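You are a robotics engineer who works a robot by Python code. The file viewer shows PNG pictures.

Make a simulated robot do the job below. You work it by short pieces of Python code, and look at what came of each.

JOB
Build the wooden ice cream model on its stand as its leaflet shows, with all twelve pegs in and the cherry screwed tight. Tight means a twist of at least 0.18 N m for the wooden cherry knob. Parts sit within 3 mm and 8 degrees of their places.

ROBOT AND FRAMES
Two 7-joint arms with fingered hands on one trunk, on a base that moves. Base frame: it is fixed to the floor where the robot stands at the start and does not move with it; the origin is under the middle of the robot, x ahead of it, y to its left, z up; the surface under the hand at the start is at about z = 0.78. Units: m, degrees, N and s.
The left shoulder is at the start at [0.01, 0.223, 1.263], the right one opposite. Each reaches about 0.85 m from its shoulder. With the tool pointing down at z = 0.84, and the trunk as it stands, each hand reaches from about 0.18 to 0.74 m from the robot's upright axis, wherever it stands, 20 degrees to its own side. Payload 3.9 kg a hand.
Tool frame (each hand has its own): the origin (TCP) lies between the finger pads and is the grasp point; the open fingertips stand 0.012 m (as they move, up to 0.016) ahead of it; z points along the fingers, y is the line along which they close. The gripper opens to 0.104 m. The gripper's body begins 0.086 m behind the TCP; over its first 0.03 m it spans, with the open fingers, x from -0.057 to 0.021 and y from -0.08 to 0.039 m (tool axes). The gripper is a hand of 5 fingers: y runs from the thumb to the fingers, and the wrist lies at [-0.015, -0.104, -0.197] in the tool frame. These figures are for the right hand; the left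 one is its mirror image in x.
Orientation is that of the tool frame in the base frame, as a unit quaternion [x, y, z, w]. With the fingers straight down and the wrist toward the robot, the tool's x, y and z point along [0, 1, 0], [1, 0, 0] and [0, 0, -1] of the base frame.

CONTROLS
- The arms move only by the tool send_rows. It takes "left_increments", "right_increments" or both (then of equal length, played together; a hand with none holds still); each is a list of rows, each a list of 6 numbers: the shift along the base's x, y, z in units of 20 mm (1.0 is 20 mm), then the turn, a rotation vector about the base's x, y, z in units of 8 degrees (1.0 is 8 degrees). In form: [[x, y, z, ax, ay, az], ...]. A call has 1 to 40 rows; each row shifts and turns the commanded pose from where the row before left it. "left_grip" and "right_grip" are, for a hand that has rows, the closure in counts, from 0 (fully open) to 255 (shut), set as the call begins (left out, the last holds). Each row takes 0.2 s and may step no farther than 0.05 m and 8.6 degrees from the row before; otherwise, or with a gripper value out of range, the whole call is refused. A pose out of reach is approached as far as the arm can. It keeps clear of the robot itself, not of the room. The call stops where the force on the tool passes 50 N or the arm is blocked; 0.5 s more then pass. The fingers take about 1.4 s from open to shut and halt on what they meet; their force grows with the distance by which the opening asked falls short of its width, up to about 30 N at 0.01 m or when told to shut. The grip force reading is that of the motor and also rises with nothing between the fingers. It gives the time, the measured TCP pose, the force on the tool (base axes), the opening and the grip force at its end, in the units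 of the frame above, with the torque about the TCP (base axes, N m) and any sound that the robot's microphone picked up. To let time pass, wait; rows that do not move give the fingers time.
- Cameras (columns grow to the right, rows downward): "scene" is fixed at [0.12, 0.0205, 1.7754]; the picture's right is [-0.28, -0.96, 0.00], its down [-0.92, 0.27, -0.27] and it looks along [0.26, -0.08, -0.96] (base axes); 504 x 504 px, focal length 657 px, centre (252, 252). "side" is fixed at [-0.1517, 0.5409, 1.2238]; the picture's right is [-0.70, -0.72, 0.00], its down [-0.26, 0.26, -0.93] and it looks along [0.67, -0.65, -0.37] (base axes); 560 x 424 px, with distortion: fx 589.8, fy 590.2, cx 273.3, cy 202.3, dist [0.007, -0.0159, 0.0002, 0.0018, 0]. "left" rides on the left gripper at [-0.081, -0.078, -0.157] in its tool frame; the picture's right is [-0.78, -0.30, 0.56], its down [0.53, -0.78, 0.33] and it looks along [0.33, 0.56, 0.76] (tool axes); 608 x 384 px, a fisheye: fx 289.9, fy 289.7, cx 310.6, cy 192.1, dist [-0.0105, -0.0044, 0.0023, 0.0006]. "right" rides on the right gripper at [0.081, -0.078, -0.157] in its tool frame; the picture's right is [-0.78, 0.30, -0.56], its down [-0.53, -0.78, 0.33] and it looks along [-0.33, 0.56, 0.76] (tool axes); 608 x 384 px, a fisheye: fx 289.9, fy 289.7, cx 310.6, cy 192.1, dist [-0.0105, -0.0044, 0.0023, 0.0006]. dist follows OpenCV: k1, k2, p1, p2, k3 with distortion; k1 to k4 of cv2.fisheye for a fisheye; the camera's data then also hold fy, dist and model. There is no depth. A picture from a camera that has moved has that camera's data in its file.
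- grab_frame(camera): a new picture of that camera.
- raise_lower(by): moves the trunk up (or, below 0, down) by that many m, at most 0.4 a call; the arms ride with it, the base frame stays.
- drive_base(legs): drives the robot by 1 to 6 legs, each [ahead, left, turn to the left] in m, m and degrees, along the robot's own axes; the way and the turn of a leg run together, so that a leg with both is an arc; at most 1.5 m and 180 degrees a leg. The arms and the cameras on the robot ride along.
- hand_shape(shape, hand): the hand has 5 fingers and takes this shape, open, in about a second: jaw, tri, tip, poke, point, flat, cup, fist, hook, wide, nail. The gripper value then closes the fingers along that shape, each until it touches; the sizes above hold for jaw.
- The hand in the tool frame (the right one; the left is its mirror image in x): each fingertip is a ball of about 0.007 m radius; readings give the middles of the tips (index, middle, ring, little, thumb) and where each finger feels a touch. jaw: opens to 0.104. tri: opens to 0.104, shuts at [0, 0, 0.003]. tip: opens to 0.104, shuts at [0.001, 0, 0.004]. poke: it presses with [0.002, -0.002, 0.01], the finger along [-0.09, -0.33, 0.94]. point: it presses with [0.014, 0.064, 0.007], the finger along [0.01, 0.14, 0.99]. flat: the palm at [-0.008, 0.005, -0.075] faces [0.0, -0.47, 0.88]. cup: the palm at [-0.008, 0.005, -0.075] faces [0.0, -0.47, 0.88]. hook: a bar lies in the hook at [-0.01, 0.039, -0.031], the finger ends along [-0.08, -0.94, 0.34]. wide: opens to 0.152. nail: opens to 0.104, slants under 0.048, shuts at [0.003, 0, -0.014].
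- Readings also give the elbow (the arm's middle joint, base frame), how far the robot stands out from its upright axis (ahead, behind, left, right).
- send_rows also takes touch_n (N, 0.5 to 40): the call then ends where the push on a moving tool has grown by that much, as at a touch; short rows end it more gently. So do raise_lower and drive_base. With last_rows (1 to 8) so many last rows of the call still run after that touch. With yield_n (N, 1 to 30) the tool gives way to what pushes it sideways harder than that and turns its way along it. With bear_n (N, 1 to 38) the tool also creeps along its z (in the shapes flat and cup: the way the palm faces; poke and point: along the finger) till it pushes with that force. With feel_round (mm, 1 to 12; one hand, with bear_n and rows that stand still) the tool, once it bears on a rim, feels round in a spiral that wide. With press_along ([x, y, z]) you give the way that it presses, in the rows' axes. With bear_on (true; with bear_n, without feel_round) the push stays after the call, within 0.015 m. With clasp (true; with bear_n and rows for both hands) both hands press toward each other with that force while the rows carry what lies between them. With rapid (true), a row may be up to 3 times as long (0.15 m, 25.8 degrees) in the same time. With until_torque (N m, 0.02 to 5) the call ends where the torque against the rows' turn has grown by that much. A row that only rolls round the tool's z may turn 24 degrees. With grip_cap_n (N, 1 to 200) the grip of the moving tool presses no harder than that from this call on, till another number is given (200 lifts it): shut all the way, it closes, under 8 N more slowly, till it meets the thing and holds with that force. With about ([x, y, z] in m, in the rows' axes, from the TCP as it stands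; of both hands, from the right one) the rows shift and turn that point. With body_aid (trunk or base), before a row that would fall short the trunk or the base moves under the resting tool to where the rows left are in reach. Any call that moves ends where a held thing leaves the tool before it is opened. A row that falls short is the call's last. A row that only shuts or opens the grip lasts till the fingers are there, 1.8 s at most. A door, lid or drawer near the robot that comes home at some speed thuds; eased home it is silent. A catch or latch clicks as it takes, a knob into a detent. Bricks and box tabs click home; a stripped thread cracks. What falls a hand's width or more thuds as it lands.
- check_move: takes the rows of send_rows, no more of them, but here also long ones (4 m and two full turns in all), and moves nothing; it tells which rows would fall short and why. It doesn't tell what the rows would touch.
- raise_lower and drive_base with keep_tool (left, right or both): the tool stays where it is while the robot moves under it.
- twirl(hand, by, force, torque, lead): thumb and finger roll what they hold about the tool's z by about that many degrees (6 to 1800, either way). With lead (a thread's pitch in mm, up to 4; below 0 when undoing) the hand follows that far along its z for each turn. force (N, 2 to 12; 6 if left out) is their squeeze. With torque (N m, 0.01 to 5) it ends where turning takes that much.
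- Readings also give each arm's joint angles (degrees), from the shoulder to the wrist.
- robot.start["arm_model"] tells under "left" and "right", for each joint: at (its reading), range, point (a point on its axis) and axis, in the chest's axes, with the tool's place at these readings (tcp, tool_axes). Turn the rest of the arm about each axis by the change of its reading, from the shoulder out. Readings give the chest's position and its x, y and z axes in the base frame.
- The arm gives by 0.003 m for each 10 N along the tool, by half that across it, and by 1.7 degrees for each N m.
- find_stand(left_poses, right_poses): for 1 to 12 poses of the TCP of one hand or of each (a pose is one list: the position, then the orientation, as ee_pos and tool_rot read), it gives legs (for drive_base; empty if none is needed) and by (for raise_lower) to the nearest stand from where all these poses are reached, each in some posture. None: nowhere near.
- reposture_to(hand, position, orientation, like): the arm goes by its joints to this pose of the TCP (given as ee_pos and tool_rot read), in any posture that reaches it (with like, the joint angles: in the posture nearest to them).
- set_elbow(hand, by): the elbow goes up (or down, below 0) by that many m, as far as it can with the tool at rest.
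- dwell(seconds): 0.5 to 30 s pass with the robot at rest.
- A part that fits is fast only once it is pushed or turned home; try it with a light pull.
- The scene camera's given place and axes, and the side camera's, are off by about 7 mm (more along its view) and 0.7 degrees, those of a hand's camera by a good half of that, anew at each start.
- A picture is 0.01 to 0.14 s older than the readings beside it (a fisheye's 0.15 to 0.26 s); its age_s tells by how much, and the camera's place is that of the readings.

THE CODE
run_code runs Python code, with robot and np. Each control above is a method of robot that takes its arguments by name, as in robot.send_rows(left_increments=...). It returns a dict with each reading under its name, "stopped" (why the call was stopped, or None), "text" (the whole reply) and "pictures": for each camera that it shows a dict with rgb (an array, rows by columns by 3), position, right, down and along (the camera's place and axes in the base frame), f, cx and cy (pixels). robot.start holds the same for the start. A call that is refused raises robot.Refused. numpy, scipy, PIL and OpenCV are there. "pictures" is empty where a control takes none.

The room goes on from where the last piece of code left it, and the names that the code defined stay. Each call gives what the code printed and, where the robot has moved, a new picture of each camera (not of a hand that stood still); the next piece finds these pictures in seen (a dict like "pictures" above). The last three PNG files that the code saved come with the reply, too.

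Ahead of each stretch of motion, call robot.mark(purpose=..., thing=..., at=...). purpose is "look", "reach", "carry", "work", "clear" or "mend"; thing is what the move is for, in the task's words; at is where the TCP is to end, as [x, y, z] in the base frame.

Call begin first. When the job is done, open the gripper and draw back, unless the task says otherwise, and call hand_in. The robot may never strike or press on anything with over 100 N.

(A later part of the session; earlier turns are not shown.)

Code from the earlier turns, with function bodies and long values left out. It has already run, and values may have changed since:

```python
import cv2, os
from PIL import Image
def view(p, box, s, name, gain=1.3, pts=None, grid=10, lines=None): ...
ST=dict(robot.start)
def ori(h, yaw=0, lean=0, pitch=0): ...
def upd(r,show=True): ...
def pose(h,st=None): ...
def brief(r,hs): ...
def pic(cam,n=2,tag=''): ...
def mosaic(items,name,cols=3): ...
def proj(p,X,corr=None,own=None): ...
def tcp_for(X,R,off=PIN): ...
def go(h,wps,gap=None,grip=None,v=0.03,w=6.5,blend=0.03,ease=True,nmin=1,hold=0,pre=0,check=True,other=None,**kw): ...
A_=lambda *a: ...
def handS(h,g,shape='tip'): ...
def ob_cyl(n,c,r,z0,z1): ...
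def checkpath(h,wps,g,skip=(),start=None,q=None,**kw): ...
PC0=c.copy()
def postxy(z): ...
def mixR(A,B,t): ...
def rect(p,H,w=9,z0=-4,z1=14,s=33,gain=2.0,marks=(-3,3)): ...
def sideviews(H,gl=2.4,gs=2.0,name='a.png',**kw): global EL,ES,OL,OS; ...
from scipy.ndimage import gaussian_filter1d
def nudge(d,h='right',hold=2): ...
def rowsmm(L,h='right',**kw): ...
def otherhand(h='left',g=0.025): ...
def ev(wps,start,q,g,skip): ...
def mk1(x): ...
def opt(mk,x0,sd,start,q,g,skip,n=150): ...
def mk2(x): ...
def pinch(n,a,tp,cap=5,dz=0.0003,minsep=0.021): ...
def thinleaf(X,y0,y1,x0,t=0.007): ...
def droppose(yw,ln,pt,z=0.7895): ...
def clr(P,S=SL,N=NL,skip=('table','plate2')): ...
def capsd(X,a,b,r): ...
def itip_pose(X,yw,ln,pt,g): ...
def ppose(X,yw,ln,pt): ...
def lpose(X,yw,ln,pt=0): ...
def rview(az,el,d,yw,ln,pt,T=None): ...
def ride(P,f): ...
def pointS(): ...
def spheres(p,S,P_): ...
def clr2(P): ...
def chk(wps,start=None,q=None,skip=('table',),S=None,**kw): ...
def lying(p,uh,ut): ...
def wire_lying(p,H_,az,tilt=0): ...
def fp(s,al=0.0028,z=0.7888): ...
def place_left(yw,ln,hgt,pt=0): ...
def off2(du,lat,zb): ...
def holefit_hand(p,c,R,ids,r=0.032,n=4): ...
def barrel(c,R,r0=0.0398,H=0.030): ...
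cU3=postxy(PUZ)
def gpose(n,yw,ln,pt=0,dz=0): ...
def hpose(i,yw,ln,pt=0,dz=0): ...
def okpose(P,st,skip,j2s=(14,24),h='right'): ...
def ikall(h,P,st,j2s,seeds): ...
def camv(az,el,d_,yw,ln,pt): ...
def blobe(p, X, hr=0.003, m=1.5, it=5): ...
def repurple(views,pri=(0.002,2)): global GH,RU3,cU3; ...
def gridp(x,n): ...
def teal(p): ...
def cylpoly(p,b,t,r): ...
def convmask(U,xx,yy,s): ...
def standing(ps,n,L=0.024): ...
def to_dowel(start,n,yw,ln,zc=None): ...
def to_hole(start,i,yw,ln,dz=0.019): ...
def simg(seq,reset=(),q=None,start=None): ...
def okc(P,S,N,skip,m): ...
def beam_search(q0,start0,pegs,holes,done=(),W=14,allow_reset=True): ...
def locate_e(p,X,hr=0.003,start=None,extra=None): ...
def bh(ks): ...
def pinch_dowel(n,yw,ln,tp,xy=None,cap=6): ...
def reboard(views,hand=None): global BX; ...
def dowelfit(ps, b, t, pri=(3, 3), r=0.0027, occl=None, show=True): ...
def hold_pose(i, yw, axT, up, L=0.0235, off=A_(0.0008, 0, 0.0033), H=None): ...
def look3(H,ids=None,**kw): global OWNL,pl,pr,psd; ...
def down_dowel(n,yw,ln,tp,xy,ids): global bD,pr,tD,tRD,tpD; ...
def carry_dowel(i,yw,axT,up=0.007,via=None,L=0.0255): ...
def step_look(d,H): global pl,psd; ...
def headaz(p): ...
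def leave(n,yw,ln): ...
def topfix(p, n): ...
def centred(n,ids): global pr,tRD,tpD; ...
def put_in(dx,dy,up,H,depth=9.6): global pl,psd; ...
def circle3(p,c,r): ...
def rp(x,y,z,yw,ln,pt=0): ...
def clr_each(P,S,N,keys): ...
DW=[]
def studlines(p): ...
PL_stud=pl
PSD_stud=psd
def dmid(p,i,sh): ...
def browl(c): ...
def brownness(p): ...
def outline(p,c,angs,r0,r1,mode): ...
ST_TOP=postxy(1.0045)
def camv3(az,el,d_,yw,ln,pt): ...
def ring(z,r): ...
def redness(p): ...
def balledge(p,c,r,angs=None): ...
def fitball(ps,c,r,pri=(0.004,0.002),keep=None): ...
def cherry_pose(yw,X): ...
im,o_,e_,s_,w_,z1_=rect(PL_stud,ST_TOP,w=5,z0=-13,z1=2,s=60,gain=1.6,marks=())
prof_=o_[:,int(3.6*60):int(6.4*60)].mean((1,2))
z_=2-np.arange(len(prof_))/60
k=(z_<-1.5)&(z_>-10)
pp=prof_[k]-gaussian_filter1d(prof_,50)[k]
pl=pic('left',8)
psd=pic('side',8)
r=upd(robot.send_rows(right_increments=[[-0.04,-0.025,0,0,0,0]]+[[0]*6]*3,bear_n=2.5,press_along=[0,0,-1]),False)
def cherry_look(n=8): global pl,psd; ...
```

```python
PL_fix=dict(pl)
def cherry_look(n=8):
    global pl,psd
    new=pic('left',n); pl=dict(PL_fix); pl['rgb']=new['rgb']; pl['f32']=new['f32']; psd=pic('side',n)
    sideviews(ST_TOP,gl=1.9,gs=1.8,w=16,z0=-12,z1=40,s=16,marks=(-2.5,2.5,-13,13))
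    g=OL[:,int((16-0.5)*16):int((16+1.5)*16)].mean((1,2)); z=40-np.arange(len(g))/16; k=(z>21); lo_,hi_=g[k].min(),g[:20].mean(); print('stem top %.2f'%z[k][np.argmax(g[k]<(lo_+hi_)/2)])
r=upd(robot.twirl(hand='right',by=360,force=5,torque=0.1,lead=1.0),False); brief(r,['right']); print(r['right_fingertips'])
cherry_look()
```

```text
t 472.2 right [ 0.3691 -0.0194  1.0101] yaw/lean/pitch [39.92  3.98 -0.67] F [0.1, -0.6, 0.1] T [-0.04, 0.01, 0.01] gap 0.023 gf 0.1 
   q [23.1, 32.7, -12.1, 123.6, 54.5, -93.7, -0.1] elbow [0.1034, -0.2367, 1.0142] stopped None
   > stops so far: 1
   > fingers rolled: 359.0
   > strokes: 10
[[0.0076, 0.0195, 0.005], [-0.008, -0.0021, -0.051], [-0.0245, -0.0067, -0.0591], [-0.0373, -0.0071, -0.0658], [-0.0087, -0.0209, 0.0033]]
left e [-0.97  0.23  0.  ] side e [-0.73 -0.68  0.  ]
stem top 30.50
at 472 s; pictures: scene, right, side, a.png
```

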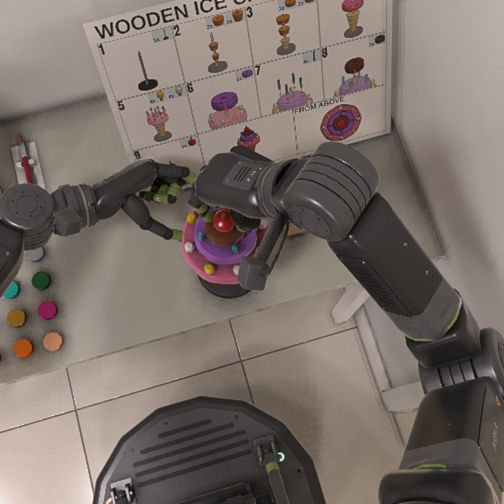

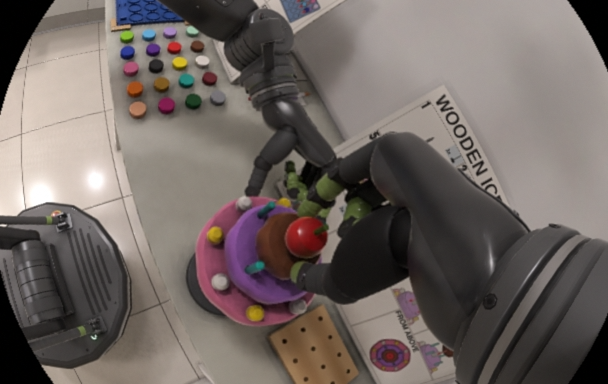

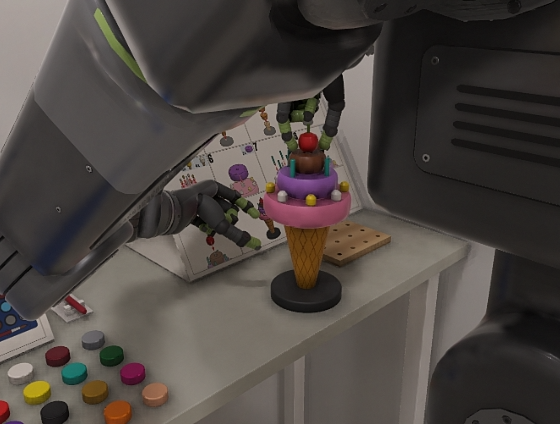

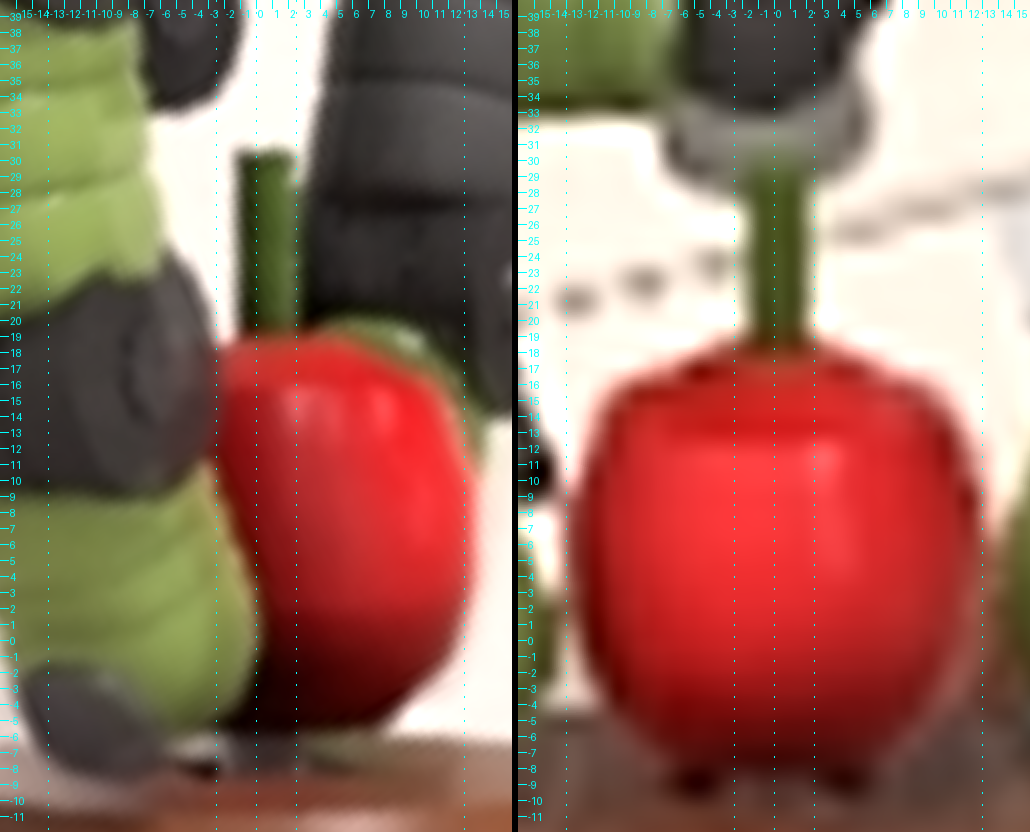

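```python
rowsmm([[-0.4,0,3.3]],'right')
r=upd(robot.twirl(hand='right',by=1080,force=5,torque=0.08,lead=1.0),False); brief(r,['right']); print(r['right_fingertips'])
cherry_look()
psc=pic('scene',8)
mosaic([(p,proj(p,postxy(0.985))[0],r_,1.5,dict(grid=10,pts=proj(p,np.array([t_ for b_,t_ in DW])))) for p,r_ in ((psd,45),(psc,50),(pl,80))],'b.png',3)
```

```text
t 472.9 [0.3679, -0.0186, 1.0133] [23.5, 32.7, -12.1, 123.8, 54.7, -94.1, 0.3] F [-0.7, 0.4, 0.1] None gf 0.1 None
t 535.5 right [ 0.368  -0.0206  1.0102] yaw/lean/pitch [39.76  4.38 -0.98] F [0.4, 0.9, -0.1] T [0.03, -0.03, 0.01] gap 0.0434 gf 0.0 
   q [23.2, 32.9, -12.3, 123.4, 54.9, -93.3, 0.2] elbow [0.1037, -0.2405, 1.0159] stopped the twist at the wrist rose to the torque asked for
   > stops so far: 1
   > fingers rolled: 1010.0
   > strokes: 26
   > stopped: the twist at the wrist rose to the torque asked for
[[0.0002, 0.0279, 0.0037], [-0.009, -0.004, -0.0474], [-0.0251, -0.0077, -0.0551], [-0.0355, -0.0079, -0.0617], [0.0005, -0.0296, 0.0023]]
left e [-0.97  0.23  0.  ] side e [-0.73 -0.68  0.  ]
stem top 27.69
at 536 s; pictures: scene, right, side, a.png, b.png
```

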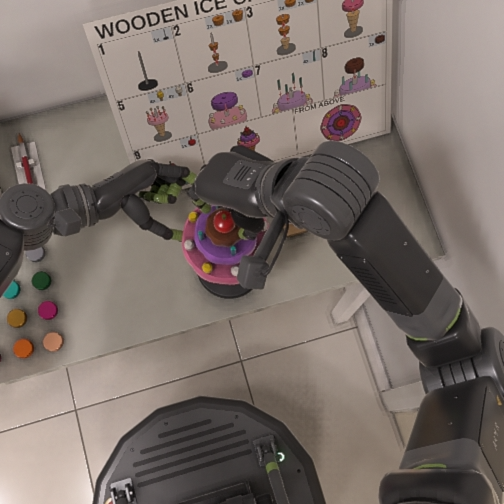

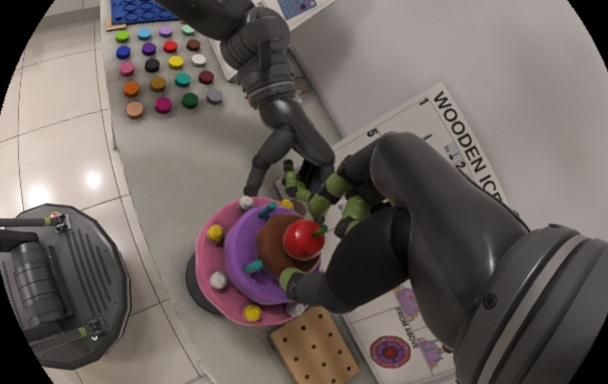

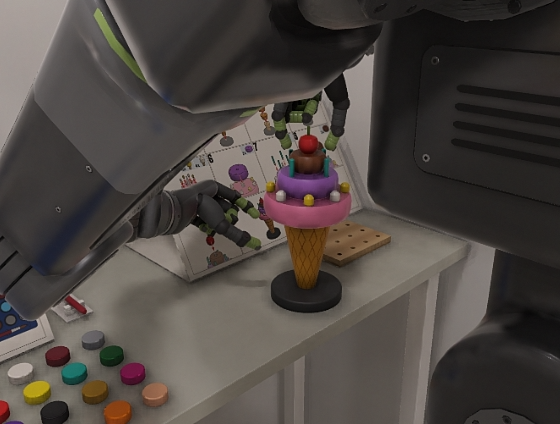

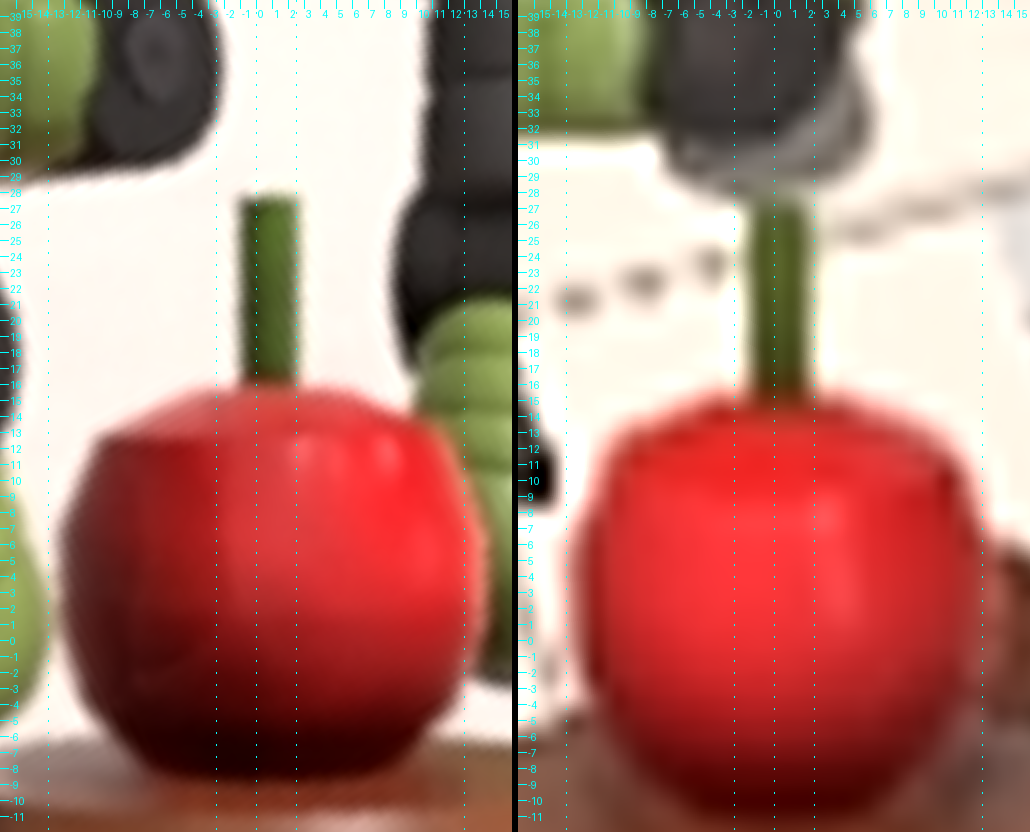

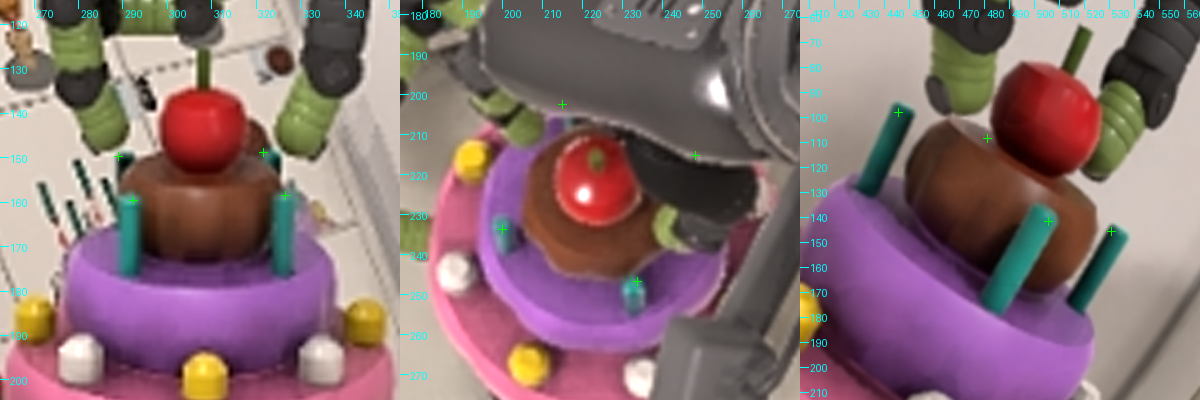

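```python
print('pink az',headaz(psc))
def unroll(p,zs,rf,az):
    A_z,Z=np.meshgrid(np.radians(az),zs); P_=np.stack([PC0[0]+rf(Z)*np.cos(A_z),PC0[1]+rf(Z)*np.sin(A_z),Z],-1); U=proj(p,P_.reshape(-1,3)).reshape(Z.shape+(2,)).astype(np.float32)
    return cv2.remap(p['f32'].astype(np.float32),U[...,0],U[...,1],cv2.INTER_CUBIC)
rf=lambda z:0.0145+(z-0.7945)*0.135; az_=np.arange(85,181,0.25); zs=np.arange(0.885,0.797,-0.0002)
psd=pic('side',16)
A0=unroll(PSD_stud,zs,rf,az_); A1=unroll(psd,zs,rf,az_)
Image.fromarray(np.clip(np.hstack([A0,A1])*1.5,0,255).astype(np.uint8)).save('a.png')
from scipy.ndimage import gaussian_filter
def hp(A): g=np.log(A[...,0]+5); return gaussian_filter(g,(1,2))-gaussian_filter(g,(10,25))
H0,H1=hp(A0),hp(A1)
for a_,b_ in ((10,110),(130,240),(280,420)):
    cs=[(H0[a_:b_,60:-60]*H1[a_:b_,60+s:H1.shape[1]-60+s]).sum() for s in range(-40,41)]; print('z %.3f'%zs[(a_+b_)//2],'turn',(np.argmax(cs)-40)*0.25)
DW2=[dowelfit([pl,psd] if i!=0 else [pl],*DW[i],pri=(1,1),show=False) for i in (0,1,2)]
print('az',[round(float(np.degrees(np.arctan2(*((b_+t_)/2-cU3)[[1,0]])))-90*i+(360 if i>1 else 0),1) for i,(b_,t_) in enumerate(DW2)])
```

```text
pink az [-0.5  0.3  3.5  3.4]
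z 0.873 turn -3.25
z 0.848 turn -3.5
z 0.815 turn -3.25
foot [ 0.3973 -0.0365  0.9662] top [ 0.3976 -0.0334  0.9916] len 25.5 tilt xy [0.7 7.1]
foot [0.3658 0.0129 0.9711] top [0.3663 0.0141 0.9942] len 23.2 tilt xy [1.2 2.9]
foot [ 0.3356 -0.02    0.9711] top [ 0.3353 -0.021   0.9941] len 23.0 tilt xy [-0.6 -2.6]
az [-28.1, 3.7, 2.0]
at 536 s; pictures: a.png
```

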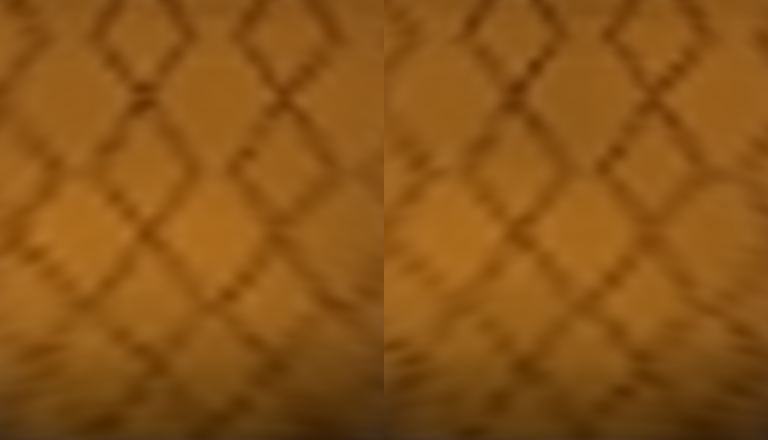

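```python
otherhand('right',0.044); ob_cyl('cherry',ST_TOP[:2],0.0135,0.9955,1.02)
SF,NF=handS('left',0.06); FZ=0.7945
def footpose(yw,ln,up=0,off=0.022):
    R=ori('left',yw,ln,0); phi=np.radians(yw+90); X=postxy(FZ)+off*A_(np.cos(phi),np.sin(phi),0)+[0,0,0.0075+up]; return tcp_for(X,R,A_(0,-0.001,0.004)),R
for yw in (-40,-30,-20):
    for ln in (36,42,48):
        P=footpose(yw,ln); print(yw,ln,clr_each(P,SF,NF,('pink','peg2','peg3','purple','d1','cone','cone2','table','leaflet','hand')))
PF=footpose(-32,42); PFh=footpose(-32,42,0.008)
wl=[(PFh[0]+[0.02,0.018,0.022],mixR(pose('left')[1],PF[1],0.7)),PFh]
q,o=checkpath('left',wl,0.06,v=0.004,w=2,blend=0.01); print(PF[0],[np.round(np.linalg.norm((PF[0]+PF[1]@np.array(ST['left_fingertips'][k])-postxy(FZ))[:2]),4) for k in (0,4)],[(PF[0]+PF[1]@np.array(ST['left_fingertips'][k]))[2] for k in (0,4)])
```

```text
-40 36 [('pink', 8.9, 'palm'), ('peg2', 36.4, 'cam'), ('peg3', 45.4, 'cam'), ('purp', 40.6, 'cam'), ('d1', 43.6, 'cam'), ('cone', 14.7, 'inde'), ('cone', 8.8, 'ttip'), ('tabl', 16.2, 'ttip'), ('leaf', 57.1, 'curl'), ('hand', 64.6, 'cam')]
-40 42 [('pink', 19.0, 'palm'), ('peg2', 42.2, 'cam'), ('peg3', 58.6, 'cam'), ('purp', 51.0, 'cam'), ('d1', 55.2, 'cam'), ('cone', 20.0, 'inde'), ('cone', 8.9, 'ttip'), ('tabl', 16.1, 'ttip'), ('leaf', 52.7, 'curl'), ('hand', 73.1, 'cam')]
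-40 48 [('pink', 29.4, 'palm'), ('peg2', 51.4, 'cam'), ('peg3', 72.9, 'cam'), ('purp', 63.2, 'cam'), ('d1', 69.0, 'cam'), ('cone', 25.0, 'inde'), ('cone', 8.9, 'ttip'), ('tabl', 12.3, 'curl'), ('leaf', 48.7, 'curl'), ('hand', 84.6, 'cam')]
-30 36 [('pink', 9.0, 'palm'), ('peg2', 38.3, 'palm'), ('peg3', 40.1, 'cam'), ('purp', 40.6, 'cam'), ('d1', 45.5, 'cam'), ('cone', 14.9, 'inde'), ('cone', 8.9, 'ttip'), ('tabl', 16.2, 'ttip'), ('leaf', 65.2, 'curl'), ('hand', 69.4, 'cam')]
-30 42 [('pink', 19.1, 'palm'), ('peg2', 44.4, 'cam'), ('peg3', 52.0, 'cam'), ('purp', 51.0, 'cam'), ('d1', 56.1, 'cam'), ('cone', 20.2, 'inde'), ('cone', 8.9, 'ttip'), ('tabl', 16.1, 'ttip'), ('leaf', 61.0, 'curl'), ('hand', 77.8, 'cam')]
-30 48 [('pink', 29.5, 'palm'), ('peg2', 52.2, 'cam'), ('peg3', 65.6, 'cam'), ('purp', 63.2, 'cam'), ('d1', 69.0, 'cam'), ('cone', 25.1, 'inde'), ('cone', 9.0, 'ttip'), ('tabl', 12.3, 'curl'), ('leaf', 57.5, 'curl'), ('hand', 89.2, 'cam')]
-20 36 [('pink', 9.1, 'palm'), ('peg2', 36.7, 'palm'), ('peg3', 36.3, 'cam'), ('purp', 40.6, 'cam'), ('d1', 48.6, 'cam'), ('cone', 15.1, 'inde'), ('cone', 8.9, 'ttip'), ('tabl', 16.2, 'ttip'), ('leaf', 75.5, 'curl'), ('hand', 74.2, 'cam')]
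-20 42 [('pink', 19.3, 'palm'), ('peg2', 48.6, 'cam'), ('peg3', 46.8, 'cam'), ('purp', 51.0, 'cam'), ('d1', 58.1, 'cam'), ('cone', 20.4, 'inde'), ('cone', 8.9, 'ttip'), ('tabl', 16.1, 'ttip'), ('leaf', 71.7, 'curl'), ('hand', 82.7, 'cam')]
-20 48 [('pink', 29.6, 'palm'), ('peg2', 55.2, 'cam'), ('peg3', 59.5, 'cam'), ('purp', 63.2, 'cam'), ('d1', 70.2, 'cam'), ('cone', 25.3, 'inde'), ('cone', 9.0, 'ttip'), ('tabl', 12.3, 'curl'), ('leaf', 68.7, 'curl'), ('hand', 93.9, 'cam')]
sim end q [  67.    8. -117.   69.  111.   -2.   20.] elbow [0.275 0.407 1.126] | min elbow edge y 0.333 at x 0.23 min wrist y 0.179 limit margin [103  29  30  46  35  72 137]
   clear: [('foot', 8.7, 'ttip', 23), ('cone2', 8.9, 'ttip', 23)]
[0.3813 0.0024 0.805 ] [np.float64(0.0437), np.float64(0.044)] [np.float64(0.8017696551304448), np.float64(0.8020148028438236)]
at 536 s; pictures: none, as the robot has not moved
```

```python
for yw,ln in ((-45,44),(-55,44),(-50,48),(-40,48),(-15,44)):
    PF=footpose(yw,ln); PFh=footpose(yw,ln,0.008)
    wl=[(PFh[0]+[0.02,0.018,0.022],mixR(pose('left')[1],PF[1],0.7)),PFh]
    print(yw,ln); q,o=checkpath('left',wl,0.06,v=0.004,w=2,blend=0.01,skip=('foot','cone2'))
```

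```text
-45 44
sim end q [ 53.   5. -87.  54. 117. -32. -17.] elbow [0.239 0.391 1.066] | min elbow edge y 0.331 at x 0.23 min wrist y 0.177 limit margin [115  28  60  45  35  72 136]
   clear: ('pink', 17)
-55 44
sim end q [ 53.  -3. -82.  38. 121. -48. -32.] elbow [0.241 0.346 1.071] | min elbow edge y 0.288 at x 0.24 min wrist y 0.166 limit margin [116  20  65  36  35  67 136]
   clear: ('pink', 17)
-50 48
sim end q [ 51.  -0. -80.  42. 122. -44. -29.] elbow [0.235 0.361 1.061] | min elbow edge y 0.303 at x 0.23 min wrist y 0.178 limit margin [115  23  67  40  35  70 136]
   clear: ('table', 20)
-40 48
sim end q [ 50.   7. -86.  57. 119. -29. -15.] elbow [0.231 0.403 1.057] | min elbow edge y 0.331 at x 0.23 min wrist y 0.188 limit margin [115  29  61  45  35  72 136]
   clear: ('table', 20)
-15 44
sim end q [  76.    1. -137.   81.  153.   27.    7.] elbow [0.293 0.374 1.172] | min elbow edge y 0.300 at x 0.29 min wrist y 0.175 limit margin [ 94  24  10  46  11  73 137]
   clear: ('pink', 17)
at 536 s; pictures: none, as the robot has not moved
```

```python
PF=footpose(-45,45); PFh=footpose(-45,45,0.007)
wl=[(PFh[0]+[0.022,0.016,0.022],mixR(pose('left')[1],PF[1],0.7)),PFh]
robot.mark(purpose='reach',thing='stand',at=PF[0].tolist())
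go('left',wl,v=0.016,blend=0.01,hold=1)
pl=pic('left',6); psd=pic('side',8); pl['own']=np.zeros(6)
p_,R_=pose('left'); TT=np.array([p_+R_@np.array(ST['left_fingertips'][k]) for k in (0,4)]); print(TT,np.linalg.norm((TT-postxy(FZ))[:,:2],axis=1))
view(psd,(230,220,360,320),8,'a.png',2.0,grid=10,pts=proj(psd,np.vstack([TT,TT*[1,1,0]+[0,0,FZ]])))
view(pl,(200,100,480,360),3.6,'b.png',1.8,grid=20,lines=[proj(pl,ring(FZ,0.0515))],pts=proj(pl,np.vstack([TT,TT*[1,1,0]+[0,0,FZ]])))
```

```text
t 537.5 left [ 0.3857 -0.003   0.8128] yaw/lean/pitch [-45.02  45.1   -0.05] F [-0.5, -1.0, 0.9] T [-0.01, 0.0, 0.01] gap 0.0607 gf 0.0 
   q [51.5, 4.8, -84.7, 53.1, 116.2, -34.0, -17.2] elbow [0.236, 0.391, 1.059] stopped None
   > left joints allow a turn about the tool's z of: [30.0, -10.0]
   > stops so far: 1
[[ 0.4095 -0.0314  0.8098]
 [ 0.3564  0.0227  0.8099]] [0.0442 0.0422]
at 537 s; pictures: scene, left, side, a.png, b.png
```

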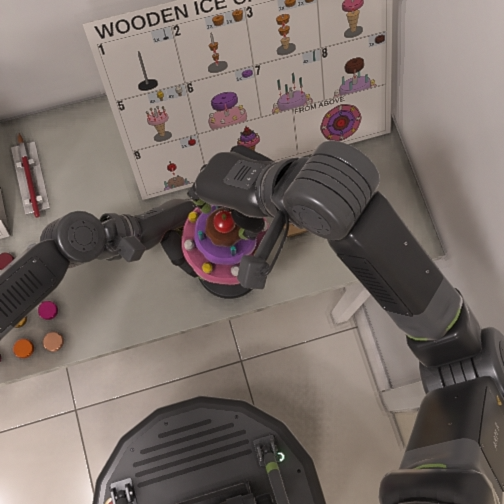

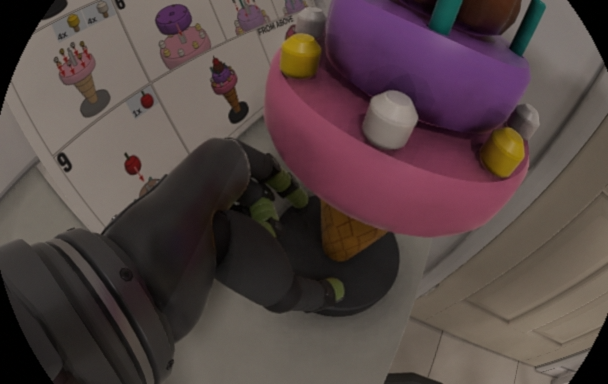

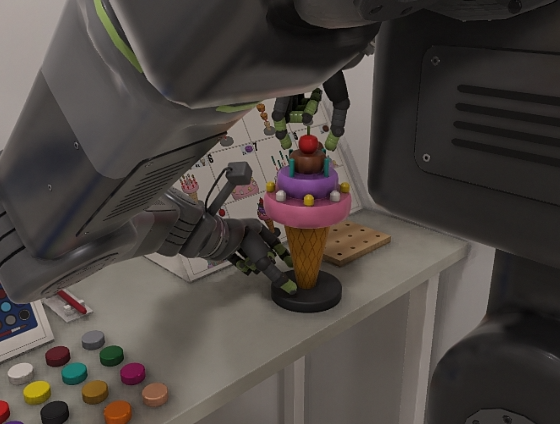

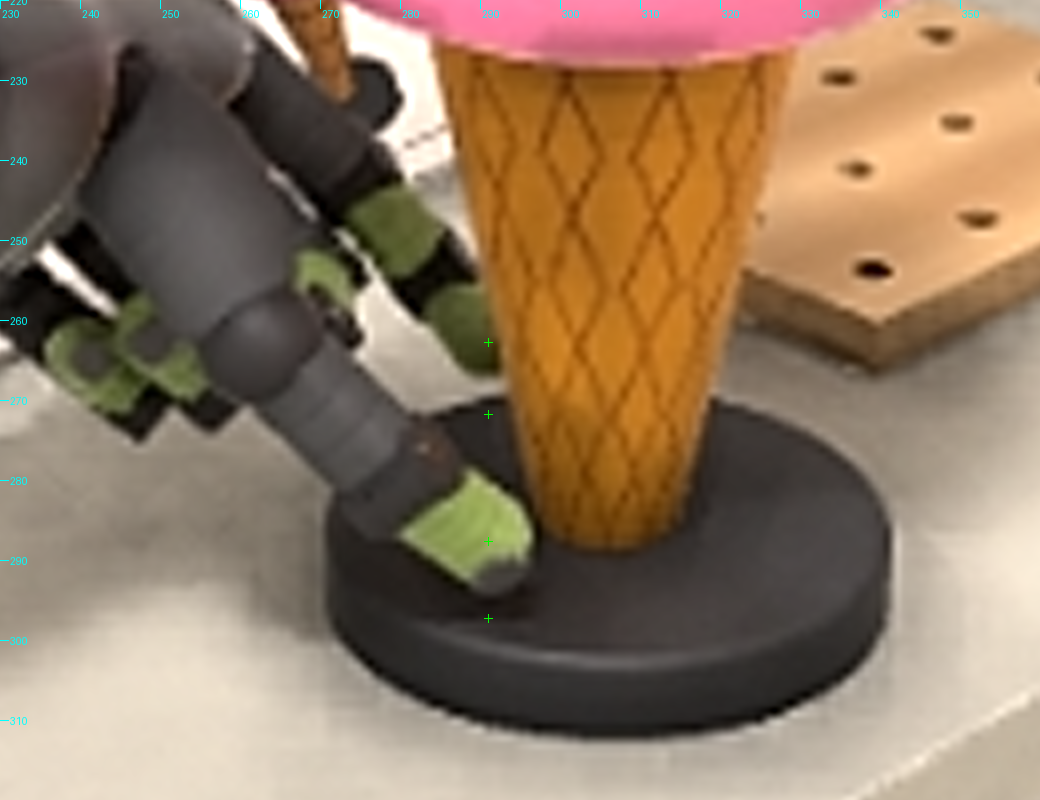

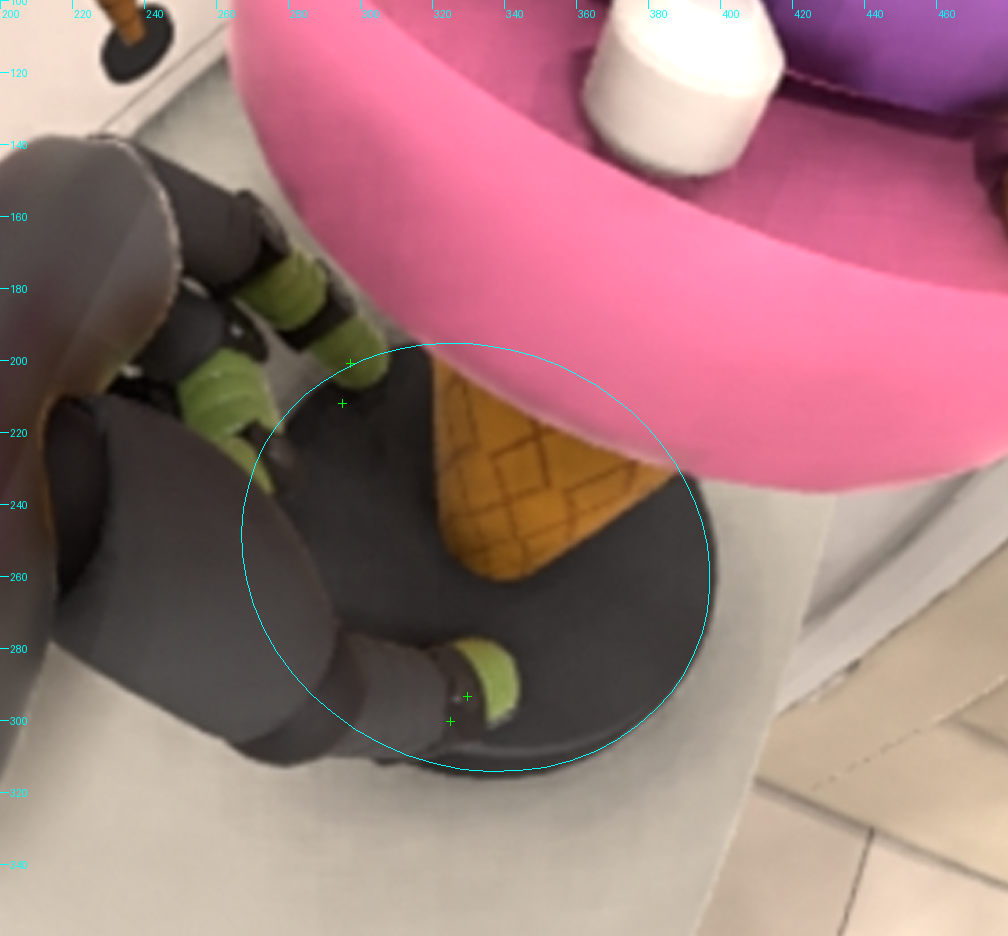

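```python
robot.mark(purpose='work',thing='stand',at=PF[0].tolist())
rowsmm([[-0.7,-0.3,-3],[0,0,-2.2],[0,0,-1.5],[0,0,-1.2],[0,0,-1.2],[0,0,-1.2]],'left',touch_n=2.5)
r=upd(robot.send_rows(left_increments=[[0]*6]*7,bear_n=14,press_along=[0,0,-1],bear_on=True),False); brief(r,['left']); print(r['left_fingertips'])
pl=pic('left',6); psd=pic('side',12); pr=pic('right',6); pl['own']=np.zeros(6)
view(psd,(230,110,360,320),4.6,'a.png',1.7,grid=20)
view(pr,(250,180,360,300),7,'b.png',1.5,grid=20)
PSD_t=psd; PL_t=pl
```

```text
t 539.1 [0.3858, -0.0, 0.8078] [50.7, 4.3, -83.8, 51.7, 116.3, -34.6, -18.7] F [-0.4, 0.7, 1.9] None gf 0.1 stopped in row 6 (left hand): the force on the tool changed by as much as was asked; the commanded pose now lies on the row's line, as far along as the tool got
t 541.0 left [ 0.3869 -0.0024  0.807 ] yaw/lean/pitch [-45.2   45.6   -0.16] F [-0.9, 2.2, 15.9] T [0.15, 0.26, -0.28] gap 0.06 gf 0.0 
   q [50.3, 3.6, -82.8, 50.2, 116.8, -35.5, -20.2] elbow [0.2299, 0.3823, 1.0545] stopped None
   > left_mean force: [-0.76, 2.0, 12.73]
   > left_still pressing with: 14
   > left_touch: [[0.0047, 0.0394, 0.0107], -, -, -, [0.0044, -0.0411, 0.0114]]
   > right_mean force: [-0.05, 0.05, -0.02]
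   > left joints allow a turn about the tool's z of: [20.0, -10.0]
   > stops so far: 1
[[0.0005, 0.0358, 0.0036], [0.008, -0.0039, -0.0467], [0.0246, -0.0069, -0.0569], [0.0361, -0.0082, -0.0614], [-0.0012, -0.0386, 0.0035]]
at 541 s; pictures: scene, left, side, a.png, b.png
```

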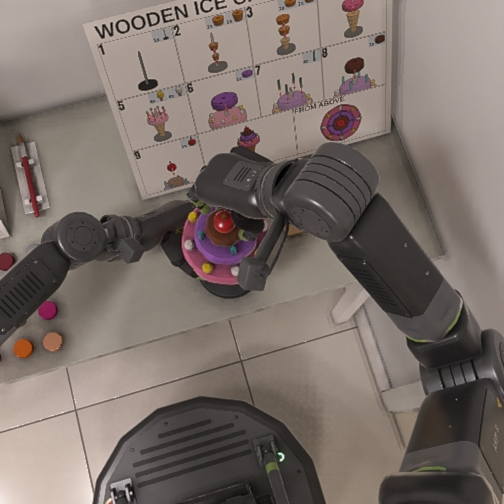

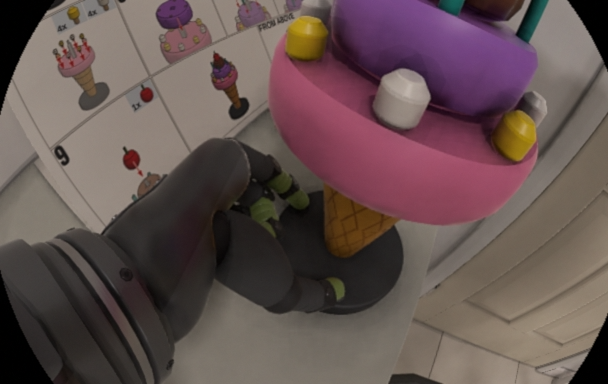

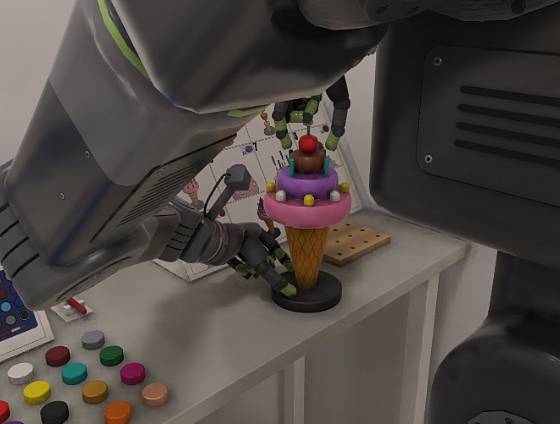

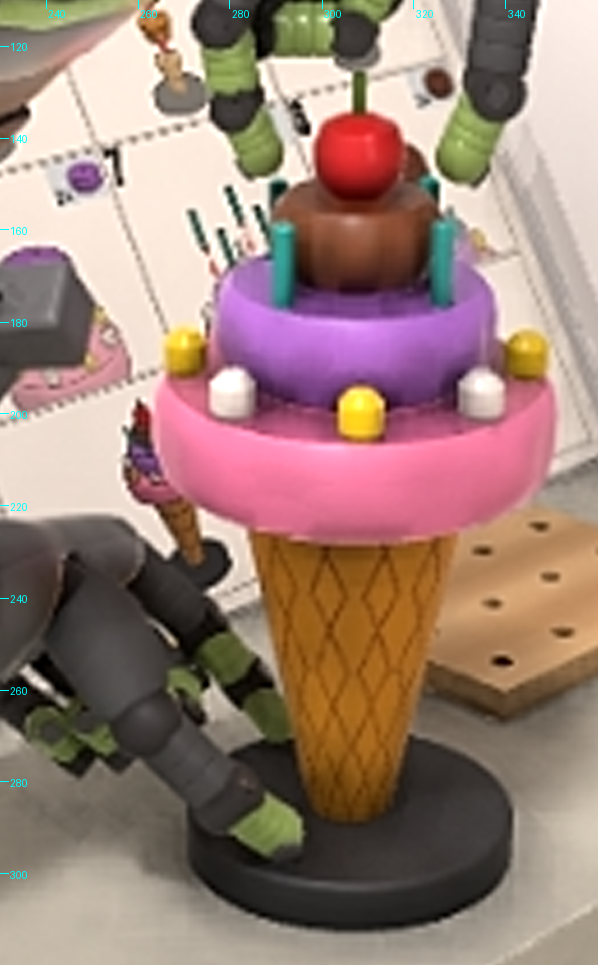

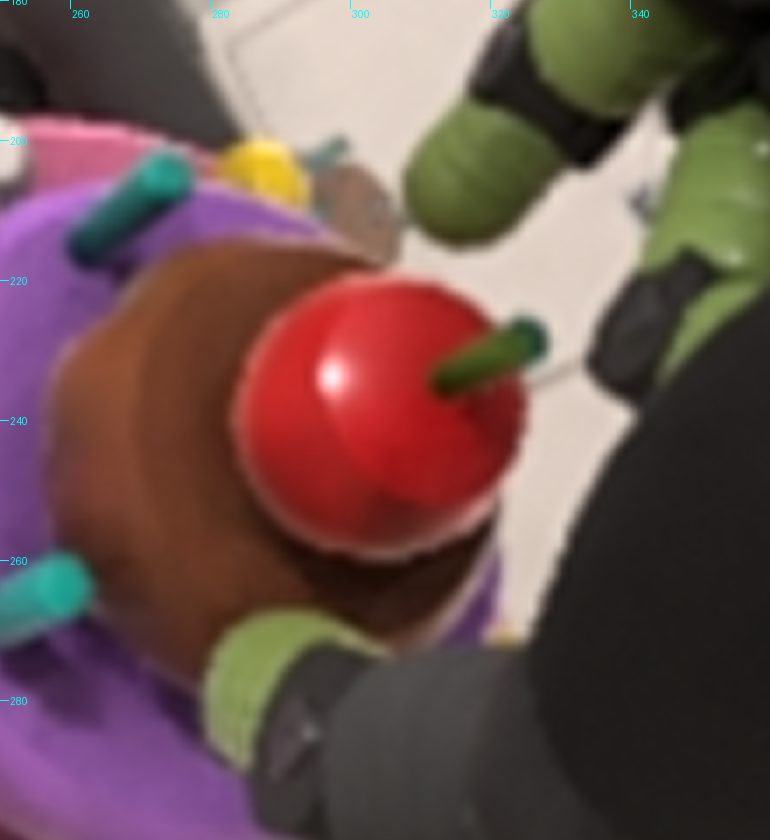

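```python
robot.mark(purpose='work',thing='cherry',at=pose('right')[0].tolist())
r=upd(robot.twirl(hand='right',by=180,force=11,torque=0.24,lead=1.0),False); brief(r,['right','left']); print(r['right_fingertips'])
psd=pic('side',16); pl=pic('left',6); pr=pic('right',6); pl['own']=np.zeros(6)
def coneturn(pa,pb):
    az_=np.arange(110,181,0.25); H0,H1=hp(unroll(pa,zs,rf,az_)),hp(unroll(pb,zs,rf,az_)); o=[]
    for a_,b_ in ((10,110),(130,240),(280,400)):
        cs=[(H0[a_:b_,50:-50]*H1[a_:b_,50+s:H1.shape[1]-50+s]).sum() for s in range(-45,46)]; o.append((np.argmax(cs)-45)*0.25)
    return o
print('cone turn since hold',coneturn(PSD_t,psd),'since start',coneturn(PSD_stud,psd))
view(psd,(230,110,360,320),4.6,'a.png',1.7,grid=20)
view(pr,(250,180,360,300),7,'b.png',1.5,grid=20)
```

```text
t 602.1 right [ 0.3637 -0.017   1.0116] yaw/lean/pitch [59.5   3.51 -2.85] F [-3.8, 0.2, 3.9] T [-0.1, 0.07, -0.1] gap 0.0423 gf 0.1 
   q [27.1, 38.6, -16.2, 117.2, 71.1, -88.4, -17.6] elbow [0.1112, -0.2659, 1.043] stopped it turns too hard, or the strokes slip, at about 0.23 N m
t 602.1 left [ 0.3867 -0.0004  0.7905] yaw/lean/pitch [-44.8  45.2  -0.3] F [1.7, 2.1, 9.7] T [-0.03, -0.01, 0.03] gap 0.0541 gf 0.5 
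   q [48.4, 2.0, -80.9, 46.1, 117.1, -36.3, -24.3] elbow [0.2245, 0.3731, 1.0481] stopped it turns too hard, or the strokes slip, at about 0.23 N m
   > left_still pressing with: 14
   > left_touch: [[0.0029, 0.0357, 0.0111], -, -, -, [0.0036, -0.0403, 0.011]]
   > right_touch: [-, -, -, -, [0.0008, -0.0287, 0.0067]]
   > stops so far: 1
   > fingers rolled: 166.0
   > strokes: 5
   > stopped: it turns too hard, or the strokes slip, at about 0.23 N m
[[0.0003, 0.0288, 0.0042], [-0.009, -0.004, -0.0474], [-0.0251, -0.0077, -0.0551], [-0.0355, -0.0079, -0.0617], [0.0026, -0.0284, 0.0033]]
cone turn since hold [np.float64(10.75), np.float64(-2.25), np.float64(8.0)] since start [np.float64(-4.0), np.float64(9.0), np.float64(3.75)]
at 603 s; pictures: scene, right, left, side, a.png, b.png
```

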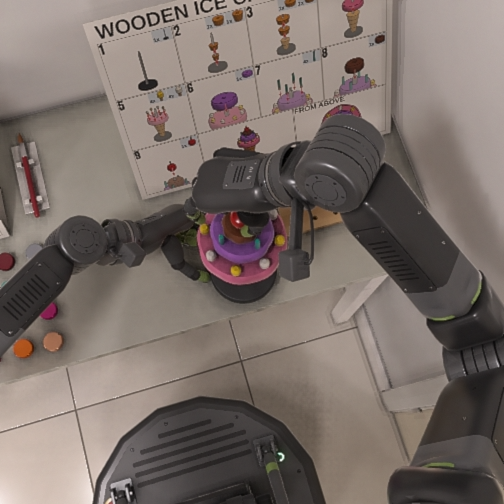

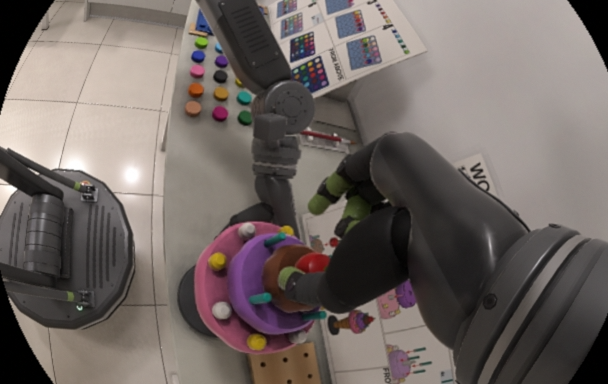

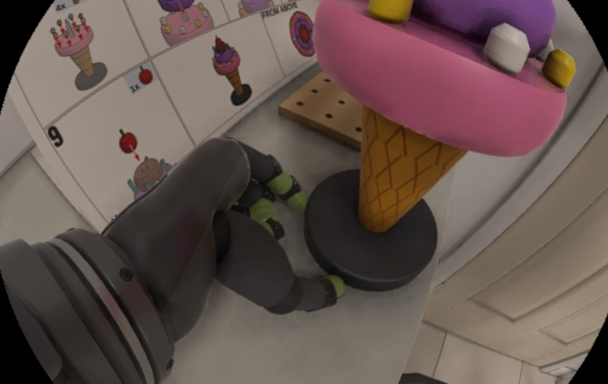

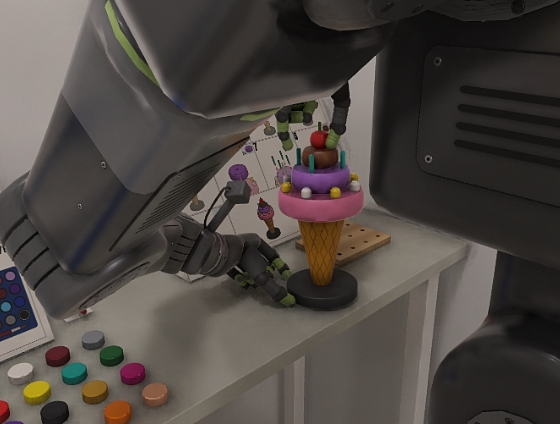

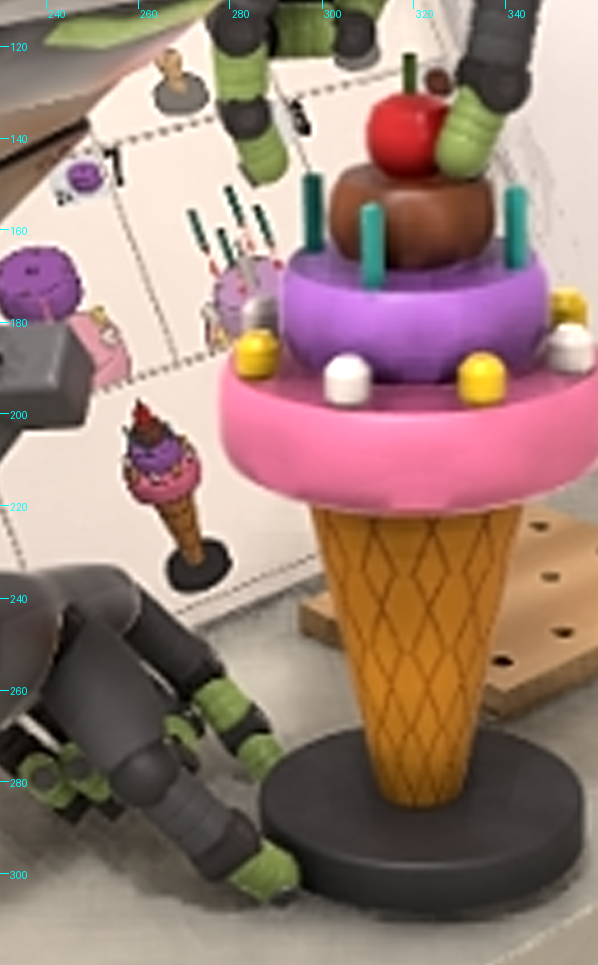

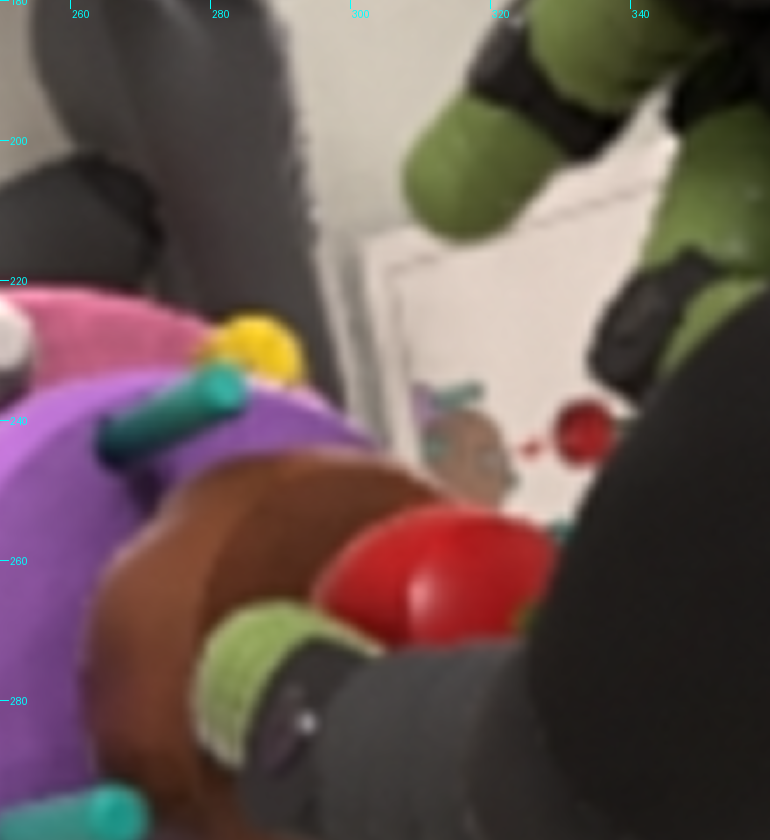

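```python
import inspect
P0={c:pic(c,4) for c in ['scene','side','left','right']}
from PIL import Image
def up(p,box,s,name,gain=1.3):
    im=Image.fromarray(np.clip(p['rgb'].astype(float)*gain,0,255).astype(np.uint8)).crop(box); im=im.resize((int(im.width*s),int(im.height*s)),Image.LANCZOS); im.save(name)
up(P0['side'],(0,0,560,424),2.2,'a.png',1.6)
up(P0['scene'],(150,140,340,330),5,'b.png',1.4)
a=np.concatenate([P0['left']['rgb'],P0['right']['rgb']],0)
Image.fromarray(np.clip(a*1.5,0,255).astype(np.uint8)).resize((1094,1382),Image.LANCZOS).save('c.png')
```

```text
at 603 s; pictures: a.png, b.png, c.png
```

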